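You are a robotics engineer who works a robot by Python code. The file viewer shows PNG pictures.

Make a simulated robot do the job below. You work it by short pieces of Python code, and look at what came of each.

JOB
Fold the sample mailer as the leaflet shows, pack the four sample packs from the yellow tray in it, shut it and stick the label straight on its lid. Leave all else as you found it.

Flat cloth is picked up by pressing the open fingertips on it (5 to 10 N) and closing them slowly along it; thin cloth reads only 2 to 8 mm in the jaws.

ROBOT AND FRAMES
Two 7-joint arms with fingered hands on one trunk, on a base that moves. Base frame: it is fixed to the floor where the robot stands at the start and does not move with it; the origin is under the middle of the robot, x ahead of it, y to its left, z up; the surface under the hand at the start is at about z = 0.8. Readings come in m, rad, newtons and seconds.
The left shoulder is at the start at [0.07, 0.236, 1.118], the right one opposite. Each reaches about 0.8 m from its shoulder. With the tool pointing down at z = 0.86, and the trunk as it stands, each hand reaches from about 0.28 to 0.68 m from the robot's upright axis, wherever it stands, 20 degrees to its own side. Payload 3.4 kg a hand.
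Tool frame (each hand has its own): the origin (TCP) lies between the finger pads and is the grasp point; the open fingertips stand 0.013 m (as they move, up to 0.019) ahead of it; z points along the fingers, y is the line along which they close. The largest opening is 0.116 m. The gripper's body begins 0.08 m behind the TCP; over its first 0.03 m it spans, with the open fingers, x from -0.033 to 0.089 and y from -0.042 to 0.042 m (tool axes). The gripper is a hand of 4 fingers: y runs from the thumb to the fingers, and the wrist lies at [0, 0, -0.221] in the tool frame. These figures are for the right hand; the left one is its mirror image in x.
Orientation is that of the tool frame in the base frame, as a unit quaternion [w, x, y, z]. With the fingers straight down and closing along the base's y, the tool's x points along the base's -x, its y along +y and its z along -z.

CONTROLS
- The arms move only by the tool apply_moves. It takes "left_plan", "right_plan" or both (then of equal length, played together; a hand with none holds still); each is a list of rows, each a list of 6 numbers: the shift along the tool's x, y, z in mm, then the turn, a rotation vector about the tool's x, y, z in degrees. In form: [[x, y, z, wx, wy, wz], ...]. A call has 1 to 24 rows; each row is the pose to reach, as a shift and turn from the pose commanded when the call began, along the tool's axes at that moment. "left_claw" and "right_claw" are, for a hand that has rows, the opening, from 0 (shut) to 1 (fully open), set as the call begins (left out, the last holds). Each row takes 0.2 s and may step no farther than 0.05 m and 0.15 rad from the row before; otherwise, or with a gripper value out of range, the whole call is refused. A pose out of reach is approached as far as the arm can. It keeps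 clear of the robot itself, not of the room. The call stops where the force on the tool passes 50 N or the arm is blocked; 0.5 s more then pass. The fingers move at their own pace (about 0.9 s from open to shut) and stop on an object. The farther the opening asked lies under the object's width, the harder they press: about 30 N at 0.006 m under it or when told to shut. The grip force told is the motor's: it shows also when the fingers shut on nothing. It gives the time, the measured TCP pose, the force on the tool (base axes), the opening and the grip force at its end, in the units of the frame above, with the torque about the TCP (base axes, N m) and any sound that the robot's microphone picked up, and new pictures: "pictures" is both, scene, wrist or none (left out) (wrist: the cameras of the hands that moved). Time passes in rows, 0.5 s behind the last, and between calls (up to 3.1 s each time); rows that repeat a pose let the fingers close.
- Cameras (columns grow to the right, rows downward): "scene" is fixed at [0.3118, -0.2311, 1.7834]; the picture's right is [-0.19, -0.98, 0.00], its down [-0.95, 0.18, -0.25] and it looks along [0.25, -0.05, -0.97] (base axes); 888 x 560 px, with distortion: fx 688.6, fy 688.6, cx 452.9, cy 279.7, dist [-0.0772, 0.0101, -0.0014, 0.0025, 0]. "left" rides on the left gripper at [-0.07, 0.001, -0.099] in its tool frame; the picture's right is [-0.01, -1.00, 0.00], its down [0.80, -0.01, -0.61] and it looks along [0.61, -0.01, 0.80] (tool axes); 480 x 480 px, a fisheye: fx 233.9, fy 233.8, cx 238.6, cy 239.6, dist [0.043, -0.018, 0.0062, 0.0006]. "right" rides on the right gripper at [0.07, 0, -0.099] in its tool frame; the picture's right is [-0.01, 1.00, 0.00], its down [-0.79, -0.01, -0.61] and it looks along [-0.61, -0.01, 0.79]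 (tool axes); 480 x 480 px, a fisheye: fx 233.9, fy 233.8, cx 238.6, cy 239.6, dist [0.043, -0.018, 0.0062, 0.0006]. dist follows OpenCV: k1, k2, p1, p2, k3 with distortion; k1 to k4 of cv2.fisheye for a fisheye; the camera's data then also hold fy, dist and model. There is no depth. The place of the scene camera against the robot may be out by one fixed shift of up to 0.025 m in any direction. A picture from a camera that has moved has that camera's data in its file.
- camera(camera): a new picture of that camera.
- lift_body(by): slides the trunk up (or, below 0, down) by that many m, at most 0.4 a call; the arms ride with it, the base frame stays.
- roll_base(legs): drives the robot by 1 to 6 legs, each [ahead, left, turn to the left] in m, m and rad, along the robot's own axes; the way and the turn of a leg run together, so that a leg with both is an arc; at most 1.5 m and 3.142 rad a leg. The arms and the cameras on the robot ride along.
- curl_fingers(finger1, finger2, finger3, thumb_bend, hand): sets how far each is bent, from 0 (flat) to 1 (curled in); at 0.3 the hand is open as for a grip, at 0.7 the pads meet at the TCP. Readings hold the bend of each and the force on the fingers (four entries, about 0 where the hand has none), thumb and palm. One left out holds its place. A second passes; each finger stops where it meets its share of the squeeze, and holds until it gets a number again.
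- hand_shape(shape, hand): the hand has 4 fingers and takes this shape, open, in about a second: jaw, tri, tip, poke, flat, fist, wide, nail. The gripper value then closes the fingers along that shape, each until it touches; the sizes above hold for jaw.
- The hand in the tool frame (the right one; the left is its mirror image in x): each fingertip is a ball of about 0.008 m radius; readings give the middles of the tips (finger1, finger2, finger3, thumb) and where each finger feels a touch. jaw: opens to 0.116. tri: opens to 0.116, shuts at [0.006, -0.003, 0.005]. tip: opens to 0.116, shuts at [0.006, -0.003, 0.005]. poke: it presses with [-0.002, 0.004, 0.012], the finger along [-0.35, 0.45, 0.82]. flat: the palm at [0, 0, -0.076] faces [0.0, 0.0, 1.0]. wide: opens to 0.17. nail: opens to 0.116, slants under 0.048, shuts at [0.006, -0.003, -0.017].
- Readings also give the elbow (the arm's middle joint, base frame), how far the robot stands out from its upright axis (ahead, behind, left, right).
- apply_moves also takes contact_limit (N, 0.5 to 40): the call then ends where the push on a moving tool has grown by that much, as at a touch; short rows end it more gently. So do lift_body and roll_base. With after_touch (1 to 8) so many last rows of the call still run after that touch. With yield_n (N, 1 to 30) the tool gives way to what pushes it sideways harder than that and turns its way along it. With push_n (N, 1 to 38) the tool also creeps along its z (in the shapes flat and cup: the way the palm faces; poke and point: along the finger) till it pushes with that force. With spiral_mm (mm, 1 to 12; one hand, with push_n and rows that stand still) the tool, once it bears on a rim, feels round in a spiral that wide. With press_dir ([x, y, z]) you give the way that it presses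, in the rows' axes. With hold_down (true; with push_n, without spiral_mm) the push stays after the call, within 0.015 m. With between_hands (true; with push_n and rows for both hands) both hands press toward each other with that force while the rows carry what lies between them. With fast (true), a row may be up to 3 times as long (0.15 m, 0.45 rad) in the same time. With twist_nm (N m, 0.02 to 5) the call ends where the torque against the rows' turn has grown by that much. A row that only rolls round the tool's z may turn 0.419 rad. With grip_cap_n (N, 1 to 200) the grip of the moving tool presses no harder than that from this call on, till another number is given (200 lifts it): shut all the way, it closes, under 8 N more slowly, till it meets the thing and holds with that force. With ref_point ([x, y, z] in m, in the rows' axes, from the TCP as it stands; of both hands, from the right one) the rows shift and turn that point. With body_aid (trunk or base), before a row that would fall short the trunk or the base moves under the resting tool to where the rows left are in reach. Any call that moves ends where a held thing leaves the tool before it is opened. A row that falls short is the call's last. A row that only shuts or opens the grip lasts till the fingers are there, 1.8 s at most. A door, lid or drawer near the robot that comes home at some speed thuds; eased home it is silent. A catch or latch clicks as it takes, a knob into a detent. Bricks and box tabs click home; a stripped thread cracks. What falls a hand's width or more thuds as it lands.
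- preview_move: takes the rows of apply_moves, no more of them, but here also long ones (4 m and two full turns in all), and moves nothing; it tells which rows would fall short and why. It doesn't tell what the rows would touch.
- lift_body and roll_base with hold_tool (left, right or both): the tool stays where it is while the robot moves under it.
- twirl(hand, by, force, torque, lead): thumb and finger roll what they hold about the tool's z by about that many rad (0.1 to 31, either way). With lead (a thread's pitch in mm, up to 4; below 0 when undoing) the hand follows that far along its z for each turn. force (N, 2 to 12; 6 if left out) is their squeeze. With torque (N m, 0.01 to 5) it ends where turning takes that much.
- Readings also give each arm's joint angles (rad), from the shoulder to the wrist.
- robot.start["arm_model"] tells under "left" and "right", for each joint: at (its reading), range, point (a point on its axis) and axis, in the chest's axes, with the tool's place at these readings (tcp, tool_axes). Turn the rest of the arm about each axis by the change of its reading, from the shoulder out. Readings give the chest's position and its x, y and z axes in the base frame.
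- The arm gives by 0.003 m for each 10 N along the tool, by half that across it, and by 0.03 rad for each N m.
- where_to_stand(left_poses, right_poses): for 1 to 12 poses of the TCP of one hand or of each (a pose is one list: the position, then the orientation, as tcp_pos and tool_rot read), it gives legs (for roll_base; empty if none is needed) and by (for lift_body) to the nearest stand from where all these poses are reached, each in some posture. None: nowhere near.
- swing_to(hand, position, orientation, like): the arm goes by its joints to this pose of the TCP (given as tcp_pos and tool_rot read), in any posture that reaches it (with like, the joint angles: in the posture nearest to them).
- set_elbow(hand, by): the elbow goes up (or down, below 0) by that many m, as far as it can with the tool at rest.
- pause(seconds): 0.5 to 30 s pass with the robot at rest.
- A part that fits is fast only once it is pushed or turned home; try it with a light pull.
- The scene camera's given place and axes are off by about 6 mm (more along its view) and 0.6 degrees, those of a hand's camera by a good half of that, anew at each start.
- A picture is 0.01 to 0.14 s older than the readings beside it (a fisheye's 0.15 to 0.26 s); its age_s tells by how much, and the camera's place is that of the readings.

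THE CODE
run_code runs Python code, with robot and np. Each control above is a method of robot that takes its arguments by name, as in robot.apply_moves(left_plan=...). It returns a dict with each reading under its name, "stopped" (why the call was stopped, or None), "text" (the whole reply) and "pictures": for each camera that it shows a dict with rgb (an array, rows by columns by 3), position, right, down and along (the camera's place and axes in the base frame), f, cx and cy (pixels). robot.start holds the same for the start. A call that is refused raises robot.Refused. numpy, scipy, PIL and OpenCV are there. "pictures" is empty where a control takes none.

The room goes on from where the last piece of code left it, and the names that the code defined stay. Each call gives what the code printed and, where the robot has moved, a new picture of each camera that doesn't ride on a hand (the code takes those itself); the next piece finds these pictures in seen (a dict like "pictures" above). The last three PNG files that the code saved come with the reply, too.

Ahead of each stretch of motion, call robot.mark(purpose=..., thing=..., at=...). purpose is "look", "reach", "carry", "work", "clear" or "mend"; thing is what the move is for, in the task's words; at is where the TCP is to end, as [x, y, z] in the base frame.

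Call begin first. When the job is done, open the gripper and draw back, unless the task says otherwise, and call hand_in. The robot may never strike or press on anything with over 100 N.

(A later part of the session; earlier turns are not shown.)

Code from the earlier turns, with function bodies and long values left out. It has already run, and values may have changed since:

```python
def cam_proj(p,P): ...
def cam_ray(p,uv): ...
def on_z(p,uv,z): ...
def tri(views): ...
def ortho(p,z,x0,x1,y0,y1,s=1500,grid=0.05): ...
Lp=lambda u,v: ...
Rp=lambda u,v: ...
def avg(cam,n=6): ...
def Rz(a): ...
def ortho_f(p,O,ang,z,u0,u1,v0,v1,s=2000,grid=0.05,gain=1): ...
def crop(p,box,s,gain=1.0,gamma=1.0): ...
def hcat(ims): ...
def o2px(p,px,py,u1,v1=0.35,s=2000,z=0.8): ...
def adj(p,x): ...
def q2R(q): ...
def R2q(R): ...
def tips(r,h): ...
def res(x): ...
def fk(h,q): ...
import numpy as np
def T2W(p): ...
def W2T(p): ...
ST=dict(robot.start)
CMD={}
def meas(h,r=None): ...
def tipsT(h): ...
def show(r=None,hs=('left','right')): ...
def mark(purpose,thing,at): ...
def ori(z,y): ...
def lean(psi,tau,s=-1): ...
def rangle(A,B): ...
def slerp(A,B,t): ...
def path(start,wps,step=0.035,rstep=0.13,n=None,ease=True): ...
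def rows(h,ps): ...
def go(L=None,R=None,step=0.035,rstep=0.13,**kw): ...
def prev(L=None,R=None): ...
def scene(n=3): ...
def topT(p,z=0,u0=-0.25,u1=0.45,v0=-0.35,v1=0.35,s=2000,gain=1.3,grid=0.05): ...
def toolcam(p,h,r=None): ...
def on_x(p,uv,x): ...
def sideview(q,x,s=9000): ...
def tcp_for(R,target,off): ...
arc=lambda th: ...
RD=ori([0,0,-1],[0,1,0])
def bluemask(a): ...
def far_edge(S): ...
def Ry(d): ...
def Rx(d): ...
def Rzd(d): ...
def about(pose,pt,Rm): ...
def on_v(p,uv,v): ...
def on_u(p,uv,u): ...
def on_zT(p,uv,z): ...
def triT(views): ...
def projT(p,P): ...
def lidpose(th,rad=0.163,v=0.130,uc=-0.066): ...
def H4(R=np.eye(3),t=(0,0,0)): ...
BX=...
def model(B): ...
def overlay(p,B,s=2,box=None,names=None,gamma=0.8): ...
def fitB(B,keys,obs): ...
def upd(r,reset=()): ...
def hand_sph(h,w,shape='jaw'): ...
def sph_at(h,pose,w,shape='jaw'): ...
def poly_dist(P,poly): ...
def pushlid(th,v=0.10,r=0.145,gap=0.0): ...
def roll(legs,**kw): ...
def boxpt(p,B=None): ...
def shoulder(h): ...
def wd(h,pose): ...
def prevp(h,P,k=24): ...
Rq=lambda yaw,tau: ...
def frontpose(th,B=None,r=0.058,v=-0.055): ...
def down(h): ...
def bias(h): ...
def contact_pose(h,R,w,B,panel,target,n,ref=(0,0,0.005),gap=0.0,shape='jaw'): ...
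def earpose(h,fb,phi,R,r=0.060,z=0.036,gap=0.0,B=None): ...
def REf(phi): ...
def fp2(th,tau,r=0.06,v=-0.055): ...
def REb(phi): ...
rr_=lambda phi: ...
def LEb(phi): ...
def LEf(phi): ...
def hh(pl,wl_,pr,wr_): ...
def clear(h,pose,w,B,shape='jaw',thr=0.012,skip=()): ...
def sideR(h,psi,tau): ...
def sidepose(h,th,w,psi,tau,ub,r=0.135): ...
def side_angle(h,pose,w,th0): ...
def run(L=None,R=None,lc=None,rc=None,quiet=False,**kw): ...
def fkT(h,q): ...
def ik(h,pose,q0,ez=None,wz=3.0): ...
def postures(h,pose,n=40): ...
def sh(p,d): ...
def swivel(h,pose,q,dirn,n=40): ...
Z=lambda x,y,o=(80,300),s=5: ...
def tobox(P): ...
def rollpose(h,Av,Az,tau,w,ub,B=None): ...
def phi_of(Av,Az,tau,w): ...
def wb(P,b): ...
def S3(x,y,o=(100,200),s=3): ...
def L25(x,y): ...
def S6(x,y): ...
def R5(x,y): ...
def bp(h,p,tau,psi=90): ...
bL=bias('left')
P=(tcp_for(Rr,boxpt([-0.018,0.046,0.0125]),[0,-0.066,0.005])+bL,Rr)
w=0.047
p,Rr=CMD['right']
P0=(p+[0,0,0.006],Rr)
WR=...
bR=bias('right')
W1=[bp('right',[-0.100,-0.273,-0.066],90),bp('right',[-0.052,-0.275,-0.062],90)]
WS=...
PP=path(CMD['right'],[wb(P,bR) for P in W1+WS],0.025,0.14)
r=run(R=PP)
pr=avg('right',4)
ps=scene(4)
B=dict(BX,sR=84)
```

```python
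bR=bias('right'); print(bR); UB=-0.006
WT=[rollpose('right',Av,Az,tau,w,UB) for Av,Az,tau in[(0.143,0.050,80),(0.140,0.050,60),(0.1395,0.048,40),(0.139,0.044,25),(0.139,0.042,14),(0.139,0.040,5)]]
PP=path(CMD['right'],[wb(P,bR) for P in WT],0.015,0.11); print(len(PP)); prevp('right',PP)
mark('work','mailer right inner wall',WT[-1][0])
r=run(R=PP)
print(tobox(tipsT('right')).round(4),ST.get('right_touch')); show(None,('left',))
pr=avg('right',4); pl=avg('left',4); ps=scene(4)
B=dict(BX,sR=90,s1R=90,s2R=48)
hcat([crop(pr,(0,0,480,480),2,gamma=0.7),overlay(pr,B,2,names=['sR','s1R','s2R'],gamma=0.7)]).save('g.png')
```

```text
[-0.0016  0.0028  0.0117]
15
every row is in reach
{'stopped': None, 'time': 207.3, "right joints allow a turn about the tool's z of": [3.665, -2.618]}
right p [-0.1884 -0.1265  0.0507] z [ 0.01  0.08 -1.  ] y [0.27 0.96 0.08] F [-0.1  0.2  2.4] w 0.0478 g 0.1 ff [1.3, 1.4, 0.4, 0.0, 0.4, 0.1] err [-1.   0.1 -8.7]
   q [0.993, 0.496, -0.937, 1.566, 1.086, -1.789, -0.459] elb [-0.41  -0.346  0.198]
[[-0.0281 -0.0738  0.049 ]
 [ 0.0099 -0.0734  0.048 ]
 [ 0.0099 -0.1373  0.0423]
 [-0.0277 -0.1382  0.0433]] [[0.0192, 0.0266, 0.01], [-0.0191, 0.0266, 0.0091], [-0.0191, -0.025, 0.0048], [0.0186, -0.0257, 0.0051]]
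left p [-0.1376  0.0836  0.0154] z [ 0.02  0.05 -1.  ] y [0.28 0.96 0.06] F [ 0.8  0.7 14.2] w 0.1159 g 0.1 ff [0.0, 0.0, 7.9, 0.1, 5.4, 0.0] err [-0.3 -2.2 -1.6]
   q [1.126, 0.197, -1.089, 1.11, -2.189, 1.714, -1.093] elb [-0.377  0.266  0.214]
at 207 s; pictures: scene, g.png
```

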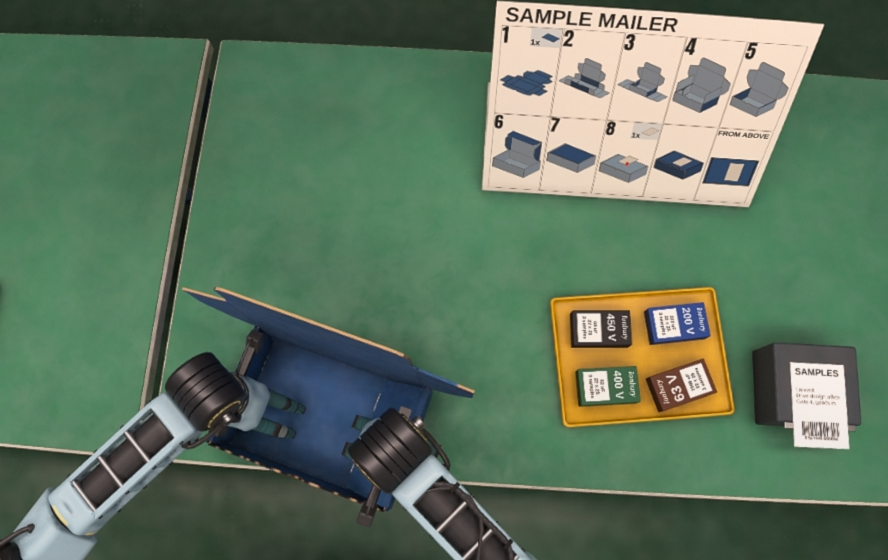

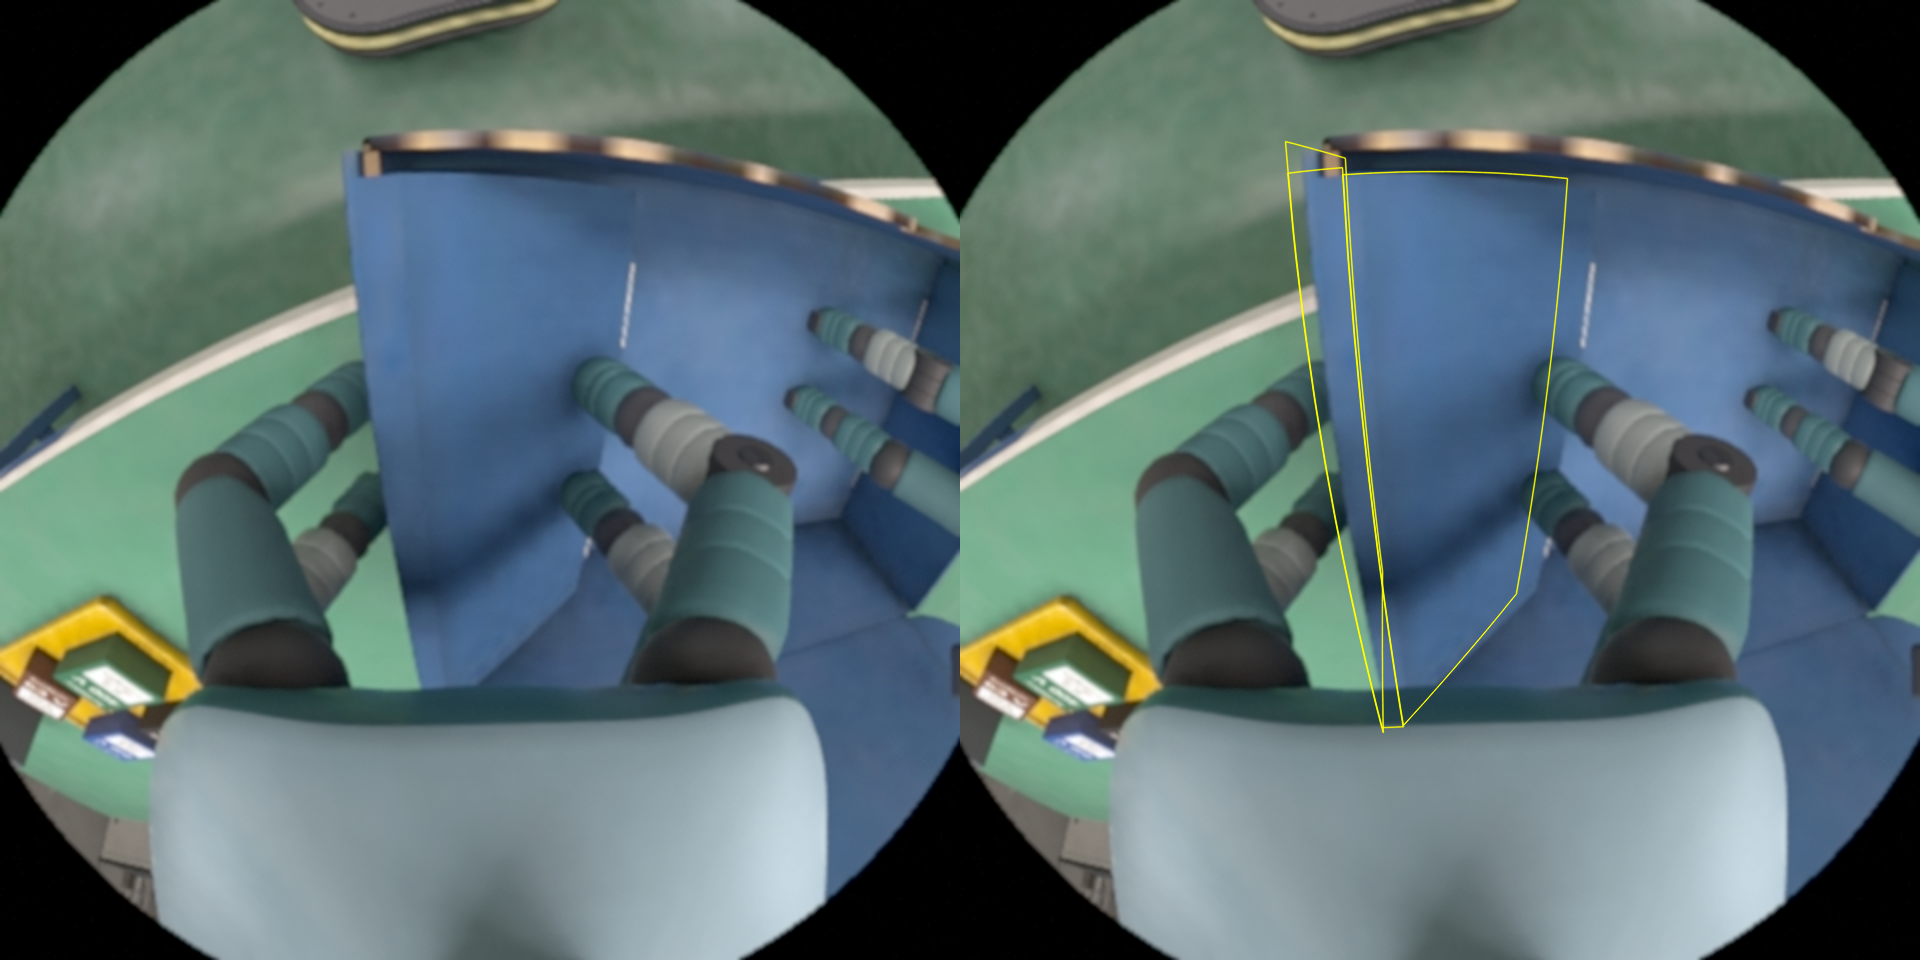

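```python
bR=bias('right'); print(bR,tobox(meas('right')[0]))
WC=[bp('right',[UB,-0.110,0.039],3),bp('right',[UB,-0.117,0.030],1),bp('right',[UB,-0.1235,0.024],0)]
print(clear('right',WC[-1],0.01,dict(BX,sR=90,s1R=90,s2R=90),thr=0.02))
PP=path(CMD['right'],[wb(P,bR) for P in WC],0.02,0.13,9)
r=run(R=PP+[PP[-1]]*3,rc=0,grip_cap_n=30)
print([l for l in r['text'].split('\n') if 'ound' in l or 'click' in l or 'heard' in l])
print(tobox(tipsT('right')).round(4),ST['right_fingertips'],ST.get('right_touch')); show(None,('left',))
pr=avg('right',4); pl=avg('left',8); ps=scene(8)
hcat([crop(pr,(0,0,480,480),2,gamma=0.7),crop(pl,(0,0,480,480),2,gamma=0.7)]).save('g.png')
```

```text
[ 0.001  -0.0001  0.0087] [-0.0093 -0.106   0.0507]
{'base': (9, 0), 'ebR': (4, 20), 'efR': (3, 10), 'sR': (-1, 30), 's1R': (16, 16), 's2R': (1, 0), 'table': (11, 0)}
{'stopped': None, 'time': 210.3, "right joints allow a turn about the tool's z of": [3.665, -2.618]}
right p [-0.1889 -0.1406  0.0337] z [ 0.  0. -1.] y [0.27 0.96 0.  ] F [-0.2 10.3 25.4] w 0.0289 g 26.6 ff [26.2, 24.5, 19.7, 0.0, 17.4, 0.0] err [0.3 3.7 1. ]
   q [0.993, 0.492, -0.981, 1.525, 1.042, -1.799, -0.48] elb [-0.411 -0.342  0.197]
[]
[[-0.0248 -0.1038  0.0322]
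 [ 0.0132 -0.1042  0.0316]
 [ 0.0129 -0.1359  0.0318]
 [-0.023  -0.1368  0.0317]] [[0.0189, 0.0159, 0.0015], [-0.019, 0.0154, 0.0022], [-0.0186, -0.0163, 0.0019], [0.0173, -0.0171, 0.0019]] [[0.0188, 0.0115, 0.0025], [-0.019, 0.0116, 0.0028], [-0.0189, -0.0127, 0.0007], [0.018, -0.0128, 0.0022]]
left p [-0.1368  0.0844  0.0162] z [ 0.02  0.05 -1.  ] y [0.28 0.96 0.06] F [ 1.8 -1.9 13.1] w 0.1156 g 0.0 ff [0.0, 0.0, 7.4, 0.1, 5.9, 0.0] err [ 0.5 -1.3 -0.8]
   q [1.126, 0.19, -1.091, 1.094, -2.19, 1.705, -1.096] elb [-0.374  0.266  0.215]
at 211 s; pictures: scene, g.png
```

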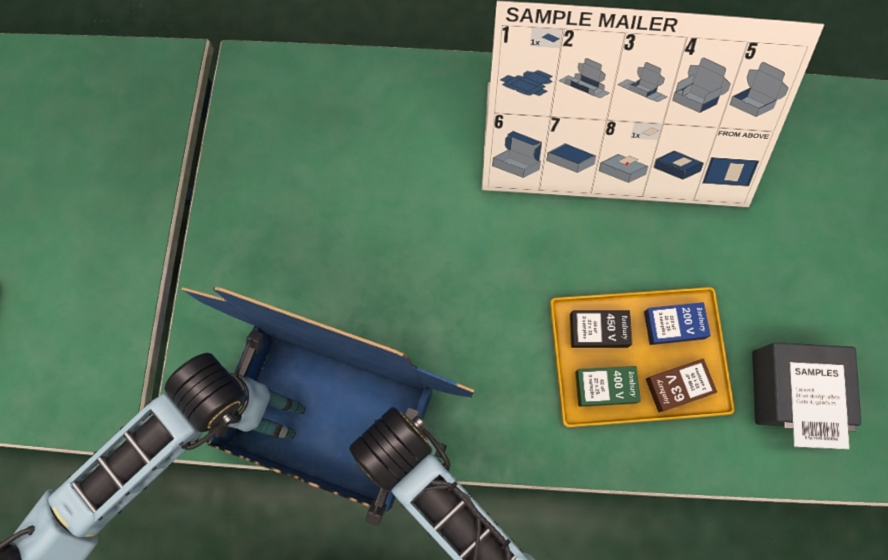

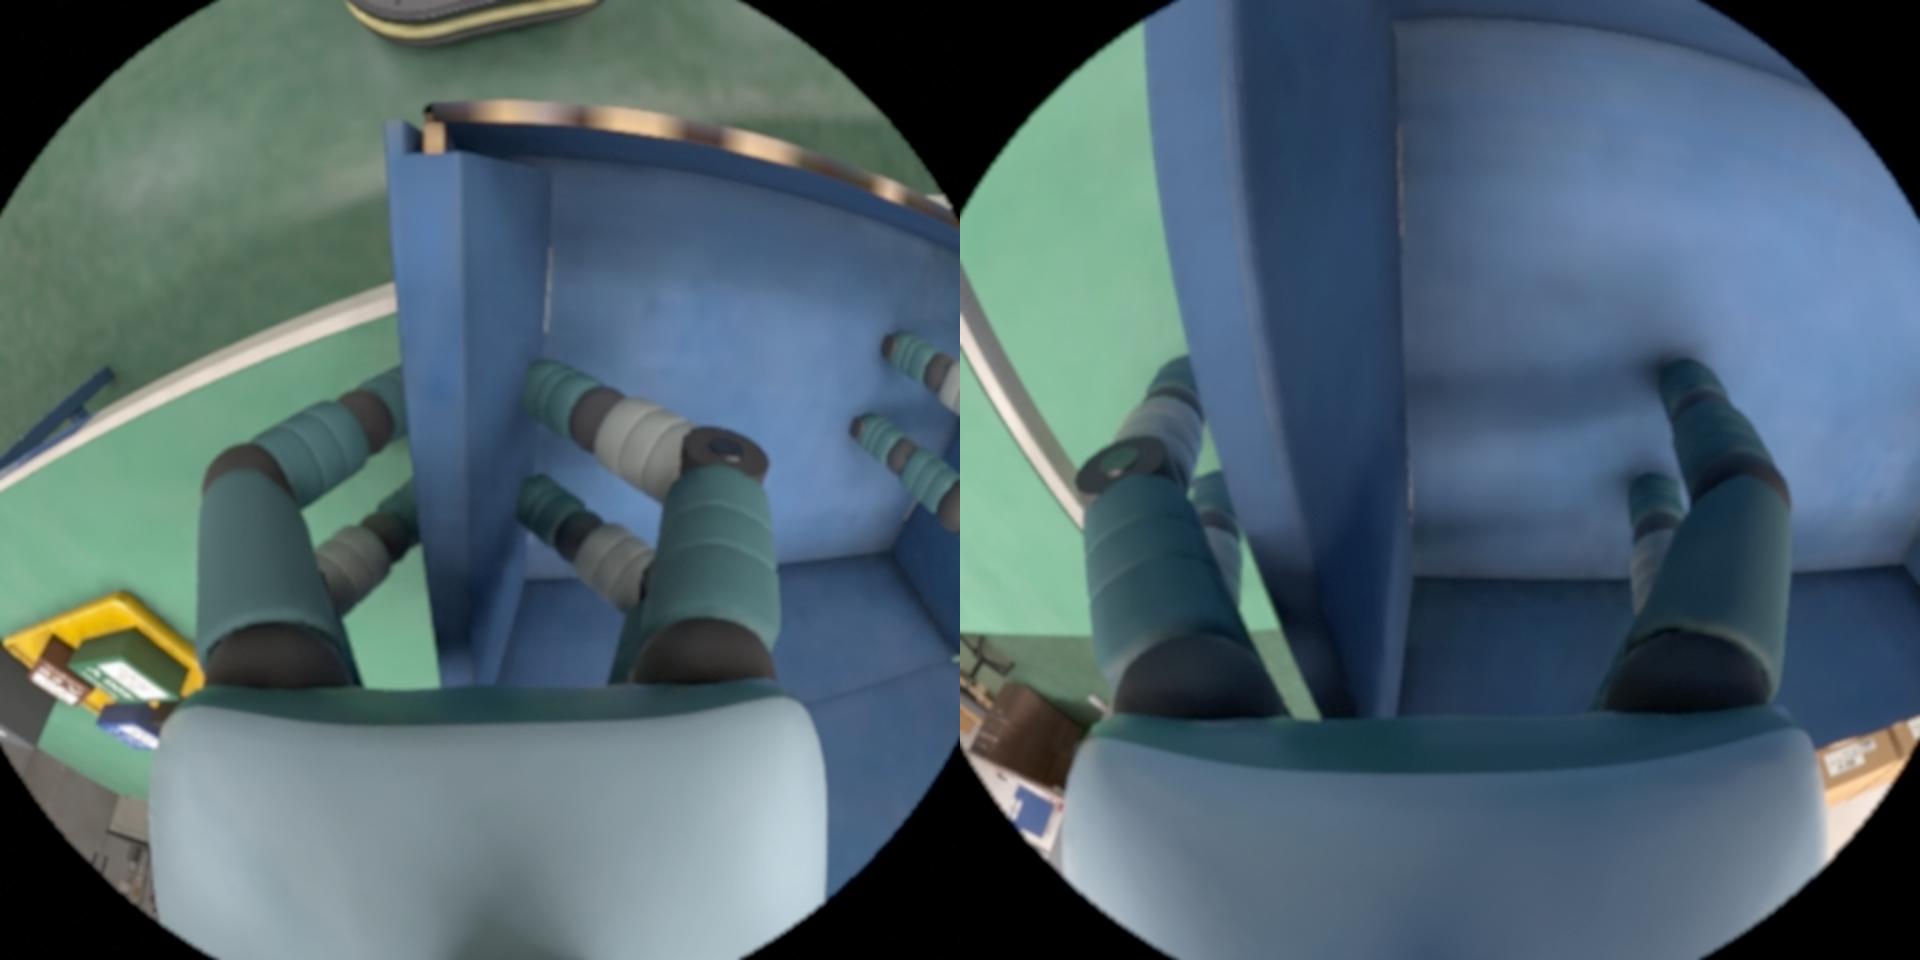

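```python
p,Rr=CMD['right']
PP=[(p+[0,0,z],Rr) for z in(0.003,0.006,0.009,0.010,0.010,0.010)]
r=run(R=PP)
print([l for l in r['text'].split('\n') if 'ound' in l or 'click' in l or 'heard' in l])
print(tobox(tipsT('right')).round(4),ST['right_fingertips'],ST.get('right_touch')); show(None,('left',))
pr=avg('right',4); pl=avg('left',8); ps=scene(8)
hcat([crop(pr,(0,0,480,480),2,gamma=0.7),crop(ps,(330,360,470,530),5.6,gamma=0.6)]).save('g.png')
```

```text
{'stopped': None, 'time': 212.5, "right joints allow a turn about the tool's z of": [3.665, -2.618]}
right p [-0.1892 -0.1443  0.0302] z [-0.01 -0.01 -1.  ] y [ 0.28  0.96 -0.01] F [-1.5 -1.8 -0.3] w 0.0213 g 29.7 ff [20.8, 21.1, 23.0, 0.1, 20.8, 0.1] err [ -0.    0.1 -12.5]
   q [0.995, 0.492, -0.986, 1.529, 1.04, -1.813, -0.475] elb [-0.414 -0.343  0.196]
[]
[[-0.0243 -0.1149  0.0304]
 [ 0.0139 -0.1151  0.0293]
 [ 0.014  -0.1345  0.029 ]
 [-0.023  -0.1339  0.0296]] [[0.0192, 0.0084, -0.0003], [-0.0191, 0.0081, 0.0007], [-0.0191, -0.0113, 0.0013], [0.0179, -0.0106, 0.0008]] [[0.0191, 0.0025, -0.0001], [-0.0188, 0.0028, 0.0005], [-0.0196, -0.006, 0.0009], [0.0176, -0.0066, 0.0001]]
left p [-0.137   0.083   0.0166] z [ 0.01  0.05 -1.  ] y [0.28 0.96 0.05] F [ 1.   1.9 14.9] w 0.1156 g 0.0 ff [0.0, 0.0, 7.4, 0.0, 6.8, 0.0] err [ 0.2 -2.7 -0.4]
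   q [1.126, 0.197, -1.087, 1.107, -2.185, 1.714, -1.094] elb [-0.377  0.267  0.218]
at 213 s; pictures: scene, g.png
```

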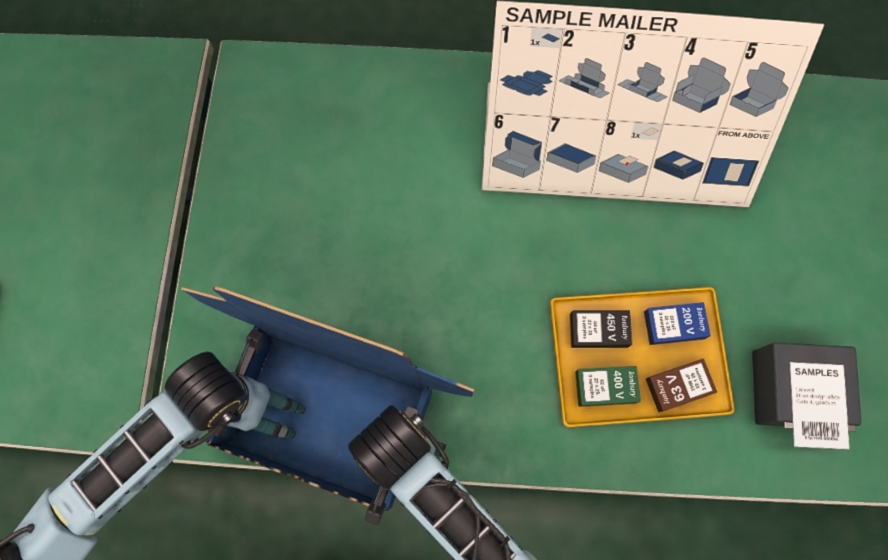

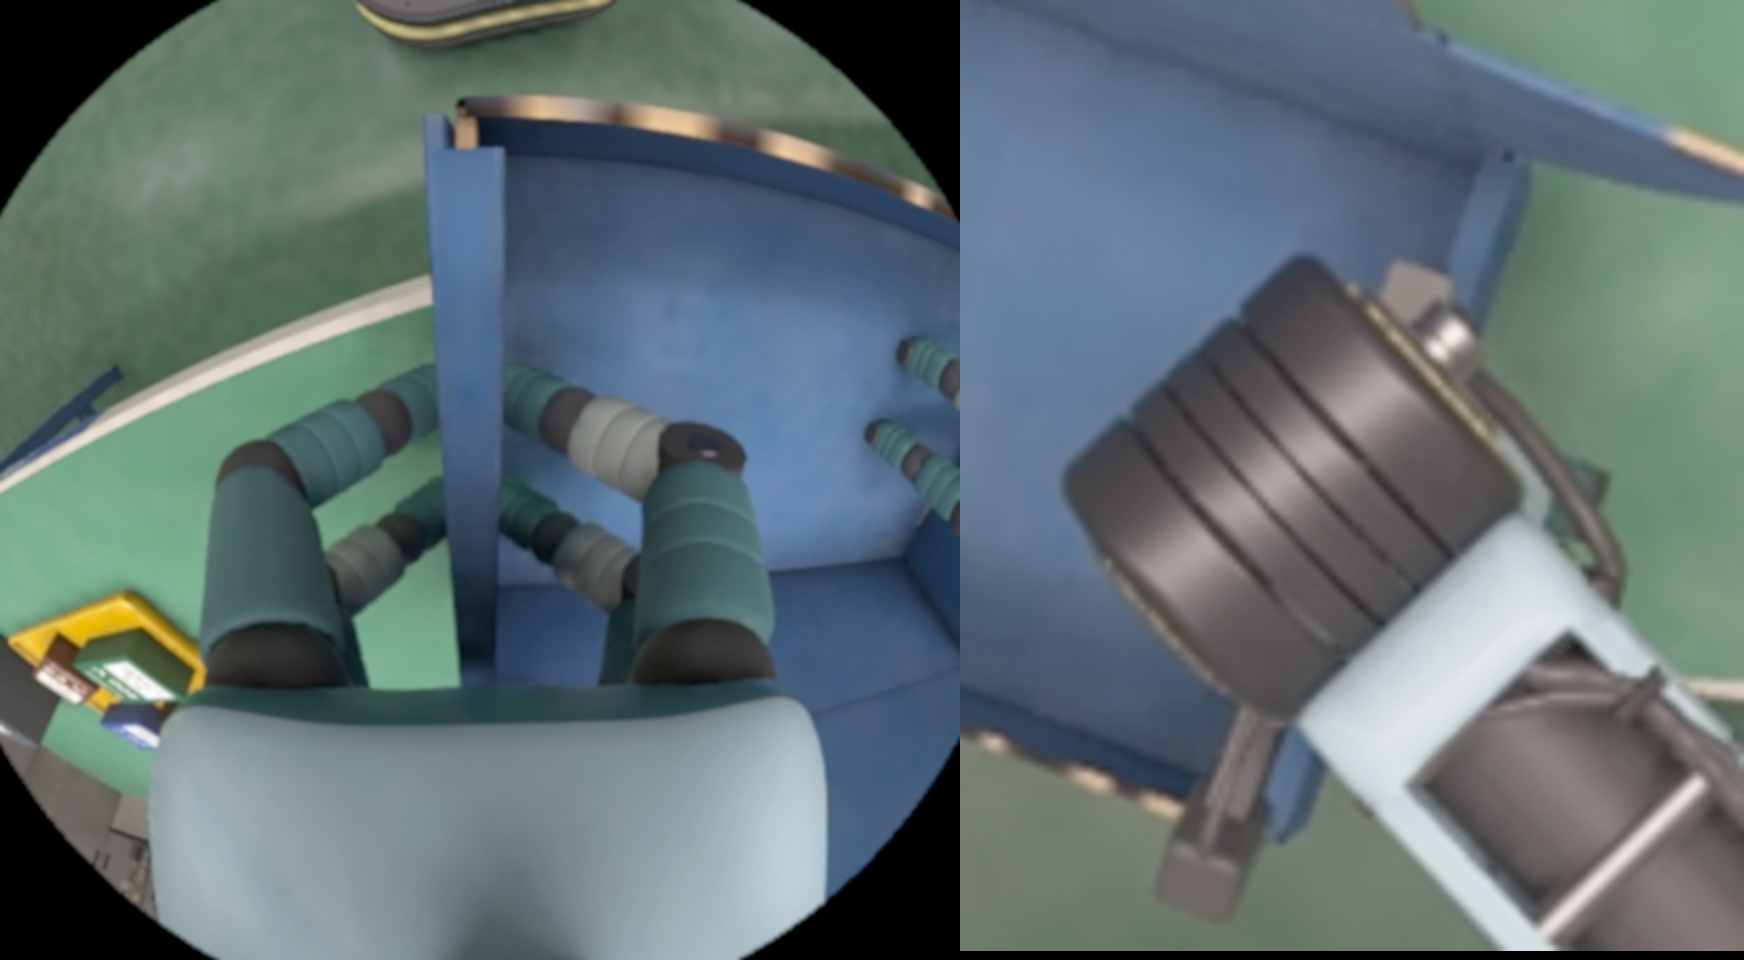

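```python
ps=scene(10); pl=avg('left',10)
topT(ps,z=0.03,u0=-0.20,u1=0.12,v0=-0.82,v1=-0.28,s=3400,gain=1.1).save('h.png')
crop(pl,(420,150,480,340),5,gamma=0.55).save('g.png')
print(W2T(ps['position']))
```

```text
[-0.1983 -0.2113  1.0089]
at 213 s; pictures: h.png, g.png
```

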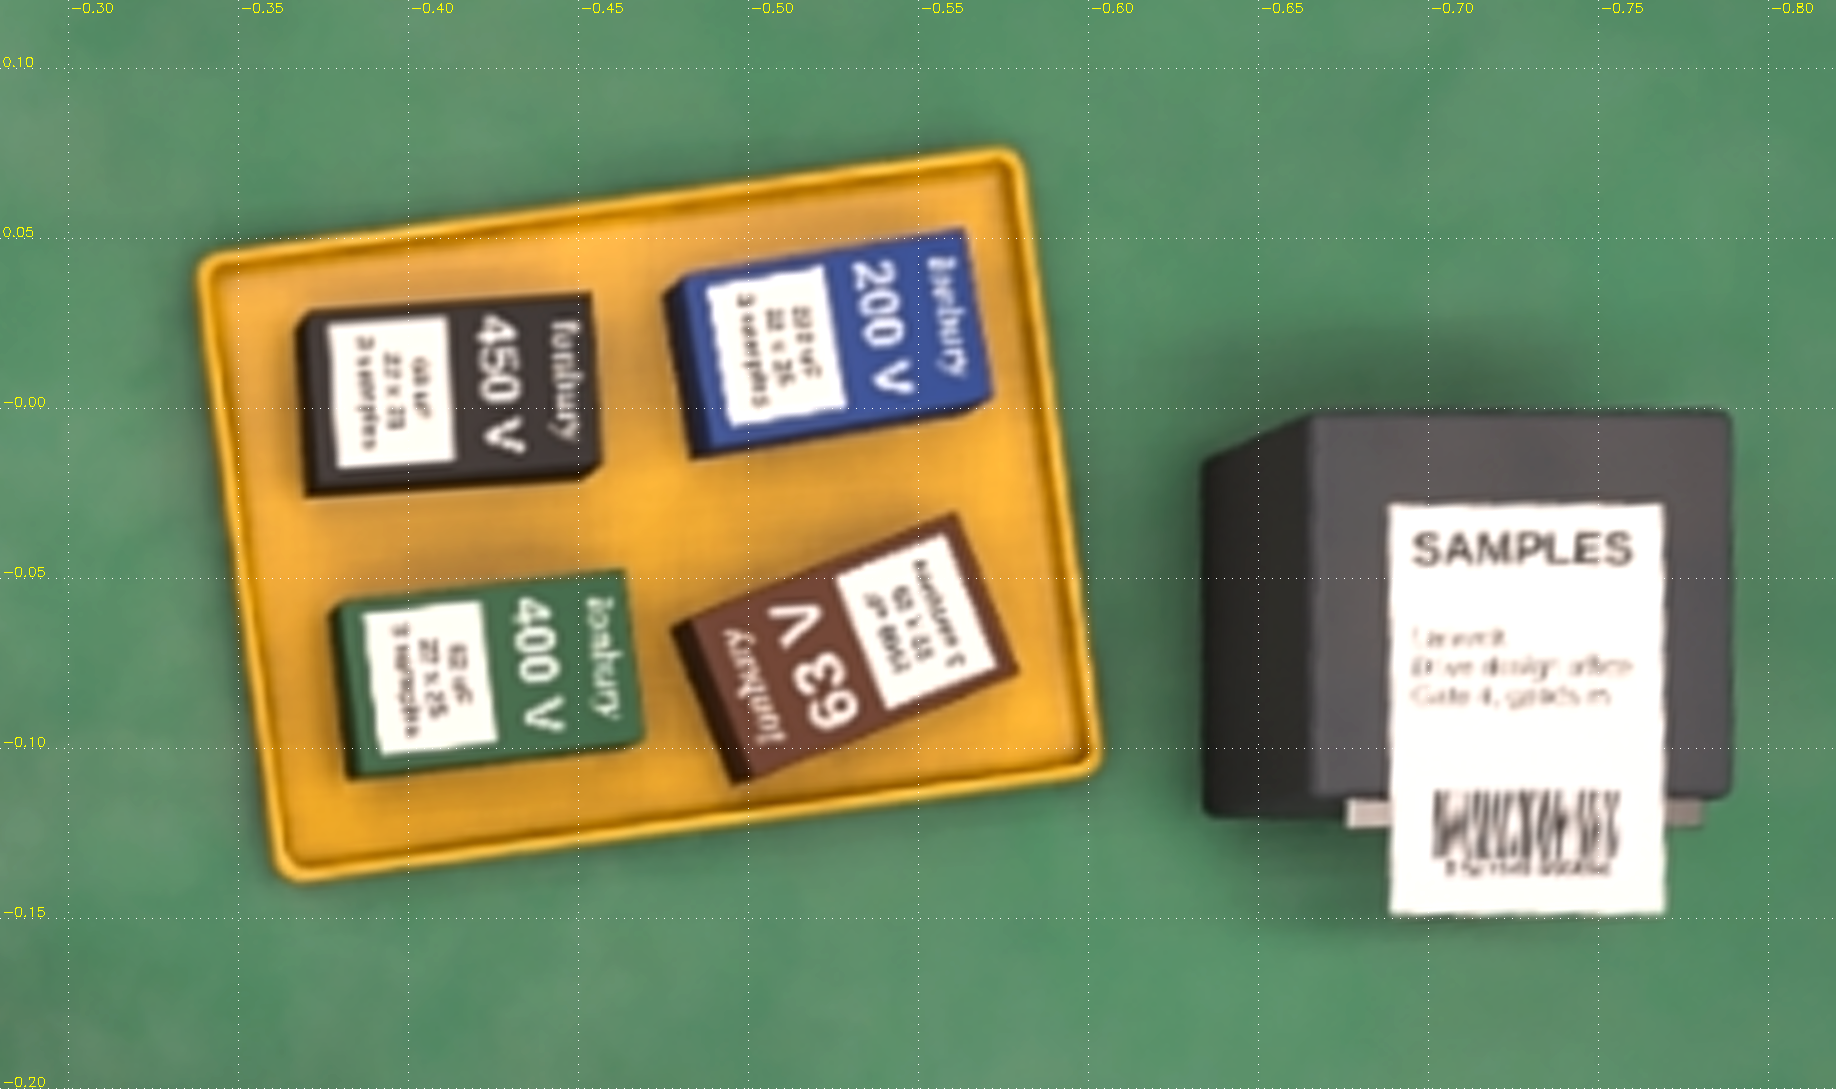

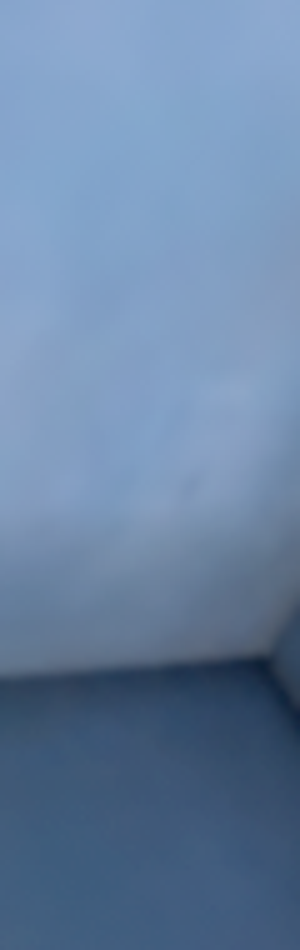

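```python
BX.update(sR=90,s1R=90,s2R=90,back=88.7,front=89)
BF=dict(BX,u=-0.085,v=-0.075,a=0.)
def lidM(B):
    "lid frame: x along the lid from its hinge, y left, z its inner normal"
    M0=H4(Rzd(B['a']),(B['u'],B['v'],0.001)); Mb=M0@H4(np.eye(3),(.0835,0,0))@H4(Ry(-B['back']))
    return Mb@H4(np.eye(3),(.079,0,0))@H4(Ry(-B['lid']))
def flappose(h,B,d=None,x=0.046,y=0.115,g=45,back=0.):
    "pinch on a dust flap; g: angle of the hand's axis from the lid's direction toward the flap's"
    s=1 if h=='left' else -1; d=B['d'+('L' if s>0 else 'R')] if d is None else d; M=lidM(B); t=np.radians(d); gg=np.radians(g)
    ex=np.array([0,s*np.cos(t),np.sin(t)]); ey=np.array([1.,0,0]); n=np.array([0,-s*np.sin(t),np.cos(t)])
    c=np.array([0,s*0.1175,0])+x*ex+y*ey; z=-(np.cos(gg)*ey+np.sin(gg)*ex)
    R=M[:3,:3]@ori(z,-n); return (M[:3,:3]@c+M[:3,3]-R[:,2]*(0.003+back),R)
for h in('left','right'):
    P=flappose(h,BF,0); print(h,P[0].round(3),P[1].T.round(2).tolist(),clear(h,P,0.002,BF,thr=0.03))
    for lid,tk in((0,0),(46,0),(46,60),(46,80)):
        B=dict(BF,dL=95,dR=95,lid=lid,tuck=tk); P=flappose(h,B); print('   ',lid,tk,P[0].round(3),clear(h,P,0.002,B,thr=0.02))
ROLL=np.array([0.115,-0.12,0])
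PLpark=flappose('left',BF,0,back=0.09); PLpark=(PLpark[0]-ROLL,PLpark[1])
pL,RL_=meas('left')
WL=[(pL+[-0.008,0.004,0.045],RL_),(pL+[-0.024,0.012,0.10],RL_),(np.array([-0.15,0.19,0.20]),slerp(RL_,PLpark[1],0.5)),PLpark]
PL=path(meas('left'),WL,0.035,0.14)
pR,RR_=meas('right'); rel=tobox(pR); print(rel)
PRf=(boxpt(rel,BF)+[0,0,0.002],Rzd(-BX['a'])@RR_); print(PRf[0])
for i,P in enumerate(PL): print(i,P[0].round(3),clear('left',P,0.116 if i<4 else 0.08,BX,thr=0.02))
prevp('left',[wb(P,bias('left')) for P in PL]); prevp('right',[wb(PRf,bias('right'))])
```

```text
left [0.003 0.091 0.197] [[-0.02, 0.71, -0.71], [1.0, 0.0, -0.02], [-0.02, -0.71, -0.71]] {'lid': (23, 20), 'dL': (-3, 10)}
    0 0 [-0.045  0.038  0.198] {'dL': (0, 10)}
    46 0 [-0.116  0.038  0.13 ] {'dL': (0, 10), 'sL': (19, 5), 's1L': (19, 5)}
    46 60 [-0.116  0.038  0.13 ] {'tuck': (15, 36), 'dL': (0, 10), 'sL': (19, 5), 's1L': (19, 5)}
    46 80 [-0.116  0.038  0.13 ] {'tuck': (-4, 35), 'dL': (0, 10), 'sL': (19, 5), 's1L': (19, 5)}
right [ 0.003 -0.241  0.197] [[0.02, 0.71, 0.71], [1.0, 0.0, -0.02], [-0.02, 0.71, -0.71]] {'lid': (23, 10), 'dR': (0, 0)}
    0 0 [-0.045 -0.188  0.198] {'dR': (0, 30)}
    46 0 [-0.116 -0.188  0.13 ] {'dR': (0, 0), 'sR': (19, 25), 's1R': (19, 25)}
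    46 60 [-0.116 -0.188  0.13 ] {'tuck': (15, 16), 'dR': (0, 0), 'sR': (19, 25), 's1R': (19, 25)}
    46 80 [-0.116 -0.188  0.13 ] {'tuck': (-4, 15), 'dR': (0, 0), 'sR': (19, 25), 's1R': (19, 25)}
[-0.0051 -0.1232  0.0302]
[-0.0901 -0.1982  0.0322]
0 [-0.141  0.085  0.037] {'base': (18, 30), 'lid': (14, 40), 'dL': (17, 40), 'sL': (15, 25), 's1L': (15, 25)}
1 [-0.147  0.088  0.07 ] {}
2 [-0.157  0.093  0.102] {}
3 [-0.16   0.105  0.125] {}
4 [-0.158  0.122  0.14 ] {}
5 [-0.156  0.139  0.155] {}
6 [-0.154  0.157  0.171] {}
7 [-0.152  0.174  0.186] {}
8 [-0.149  0.191  0.201] {}
9 [-0.142  0.207  0.212] {}
10 [-0.135  0.222  0.223] {}
11 [-0.128  0.237  0.234] {}
12 [-0.121  0.253  0.245] {}
13 [-0.113  0.268  0.256] {}
14 [-0.111  0.274  0.261] {}
every row is in reach
every row is in reach
at 213 s; pictures: scene
```

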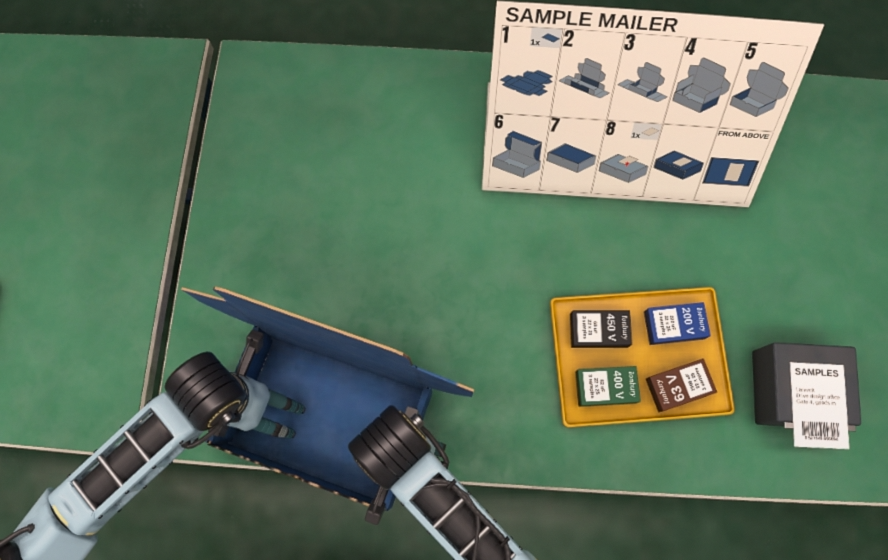

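```python
bL=np.array([0,0,0.005]); bR=bias('right'); print(bR)
PLc=path(CMD['left'],[wb(P,bL) for P in WL],0.035,0.14); n=len(PLc)
PRc=[CMD['right']]*4+path(CMD['right'],[wb(PRf,bR)],0.02,0.1,n-4); print(n,len(PRc))
mark('carry','mailer (square on the bench)',PRf[0])
r=run(L=PLc,R=PRc,lc=0.044/0.116)
ps=scene(4)
overlay(ps,BF,2.6,(130,150,640,520)).save('g.png')
```

```text
[ 0.     -0.0001  0.0125]
15 15
{'stopped': None, 'time': 217.1, "left joints allow a turn about the tool's z of": [0.0, -5.934], "right joints allow a turn about the tool's z of": [4.363, -1.92]}
left p [-0.1118  0.2664  0.2669] z [-0.01 -0.69 -0.73] y [ 1.    0.   -0.02] F [ 0.4  0.5 -0.1] w 0.0431 g 0.1 ff [0.1, 0.1, 0.1, 0.0, 0.0, 0.1] err [-1.2 -7.8  1.2]
   q [1.484, 0.654, -0.819, 0.778, -1.346, 1.89, -2.852] elb [-0.398  0.39   0.323]
right p [-0.0905 -0.1996  0.0345] z [-0.01 -0.02 -1.  ] y [-0.01  1.   -0.02] F [-0.1 -0.1  0. ] w 0.0212 g 29.7 ff [21.2, 21.9, 22.5, 0.0, 20.6, 0.0] err [ -0.4  -1.3 -10.2]
   q [1.21, 0.337, -1.025, 0.897, 1.03, -1.677, -1.145] elb [-0.374 -0.304  0.243]
at 217 s; pictures: scene, g.png
```

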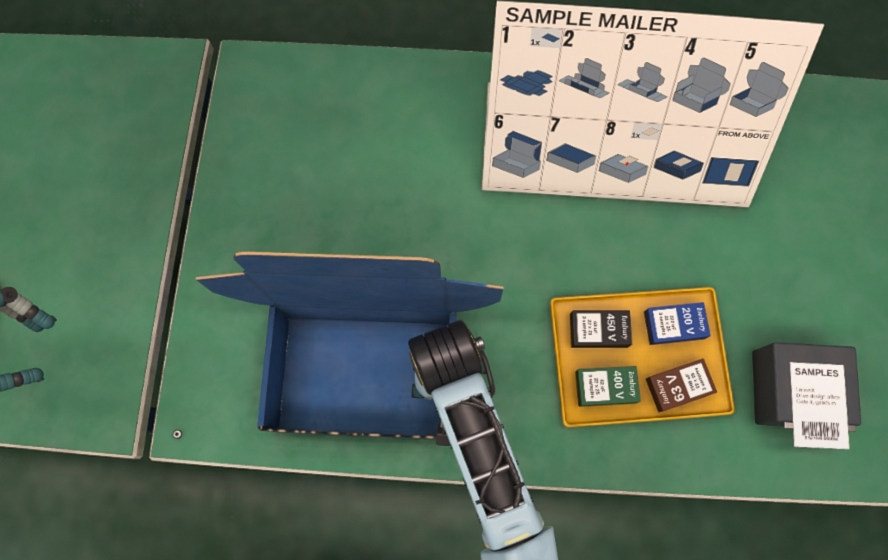

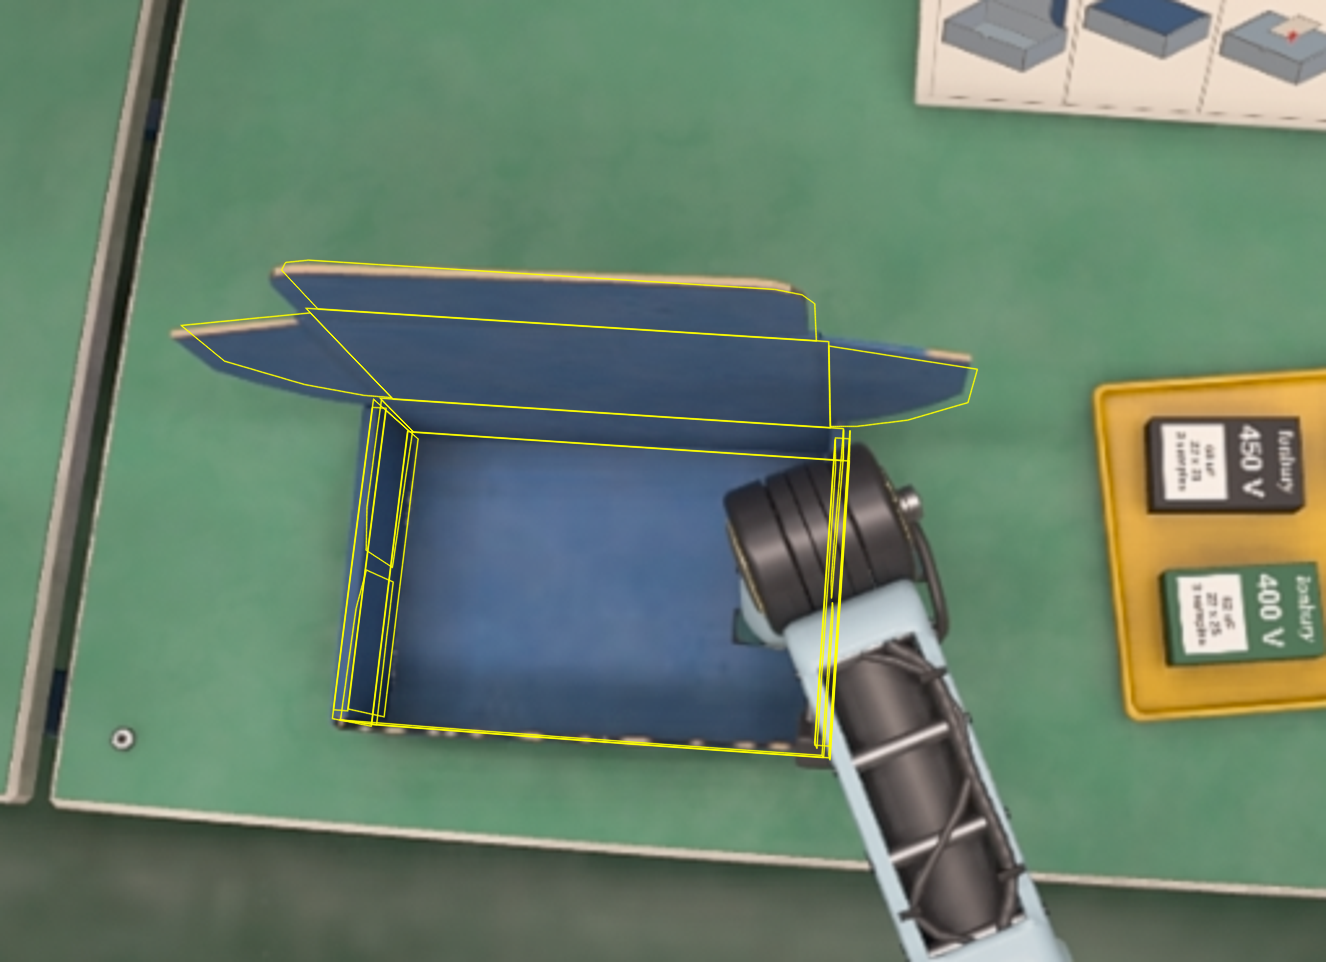

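```python
PK={'green':(-0.077,-0.425,6.3),'brown':(-0.070,-0.5316,22.),'black':(0.0065,-0.414,3.7),'blue':(0.0215,-0.5265,9.6)}
def pkR(n): return Rzd(-90+PK[n][2])@RD
bR=bias('right'); p,Rr=CMD['right']
over=np.array([PK['green'][0],PK['green'][1],0.11])
W_=[(np.array([-0.095,-0.200,0.075]),RD),(np.array([-0.105,-0.203,0.112]),Rzd(-10)@RD),(over-ROLL,pkR('green'))]
PP=[(p+[0,0,-0.002],Rr)]*3+path(CMD['right'],[wb(P,bR) for P in W_],0.035,0.14); print(len(PP)); prevp('right',PP)
mark('clear','mailer right side wall',over-ROLL)
r=run(R=PP,rc=0.063/0.116)
ps=scene(6); pr=avg('right',6)
hcat([crop(pr,(0,0,480,480),1.9,gamma=0.7),crop(ps,(180,230,520,460),3,gamma=0.7)]).save('g.png')
```

```text
16
every row is in reach
{'stopped': None, 'time': 220.8, "right joints allow a turn about the tool's z of": [2.618, -3.316], 'heard': 'click, click'}
right p [-0.1921 -0.3057  0.11  ] z [-0.  0. -1.] y [ 0.99  0.11 -0.  ] F [-0.7  0.1  0. ] w 0.0623 g 0.0 ff [0.0, 0.0, 0.0, 0.1, 0.0, 0.1] err [ -0.6  -1.9 -10.2]
   q [1.119, 0.92, -0.927, 1.607, 1.302, -1.848, 0.443] elb [-0.457 -0.436  0.262]
at 221 s; pictures: scene, g.png
```

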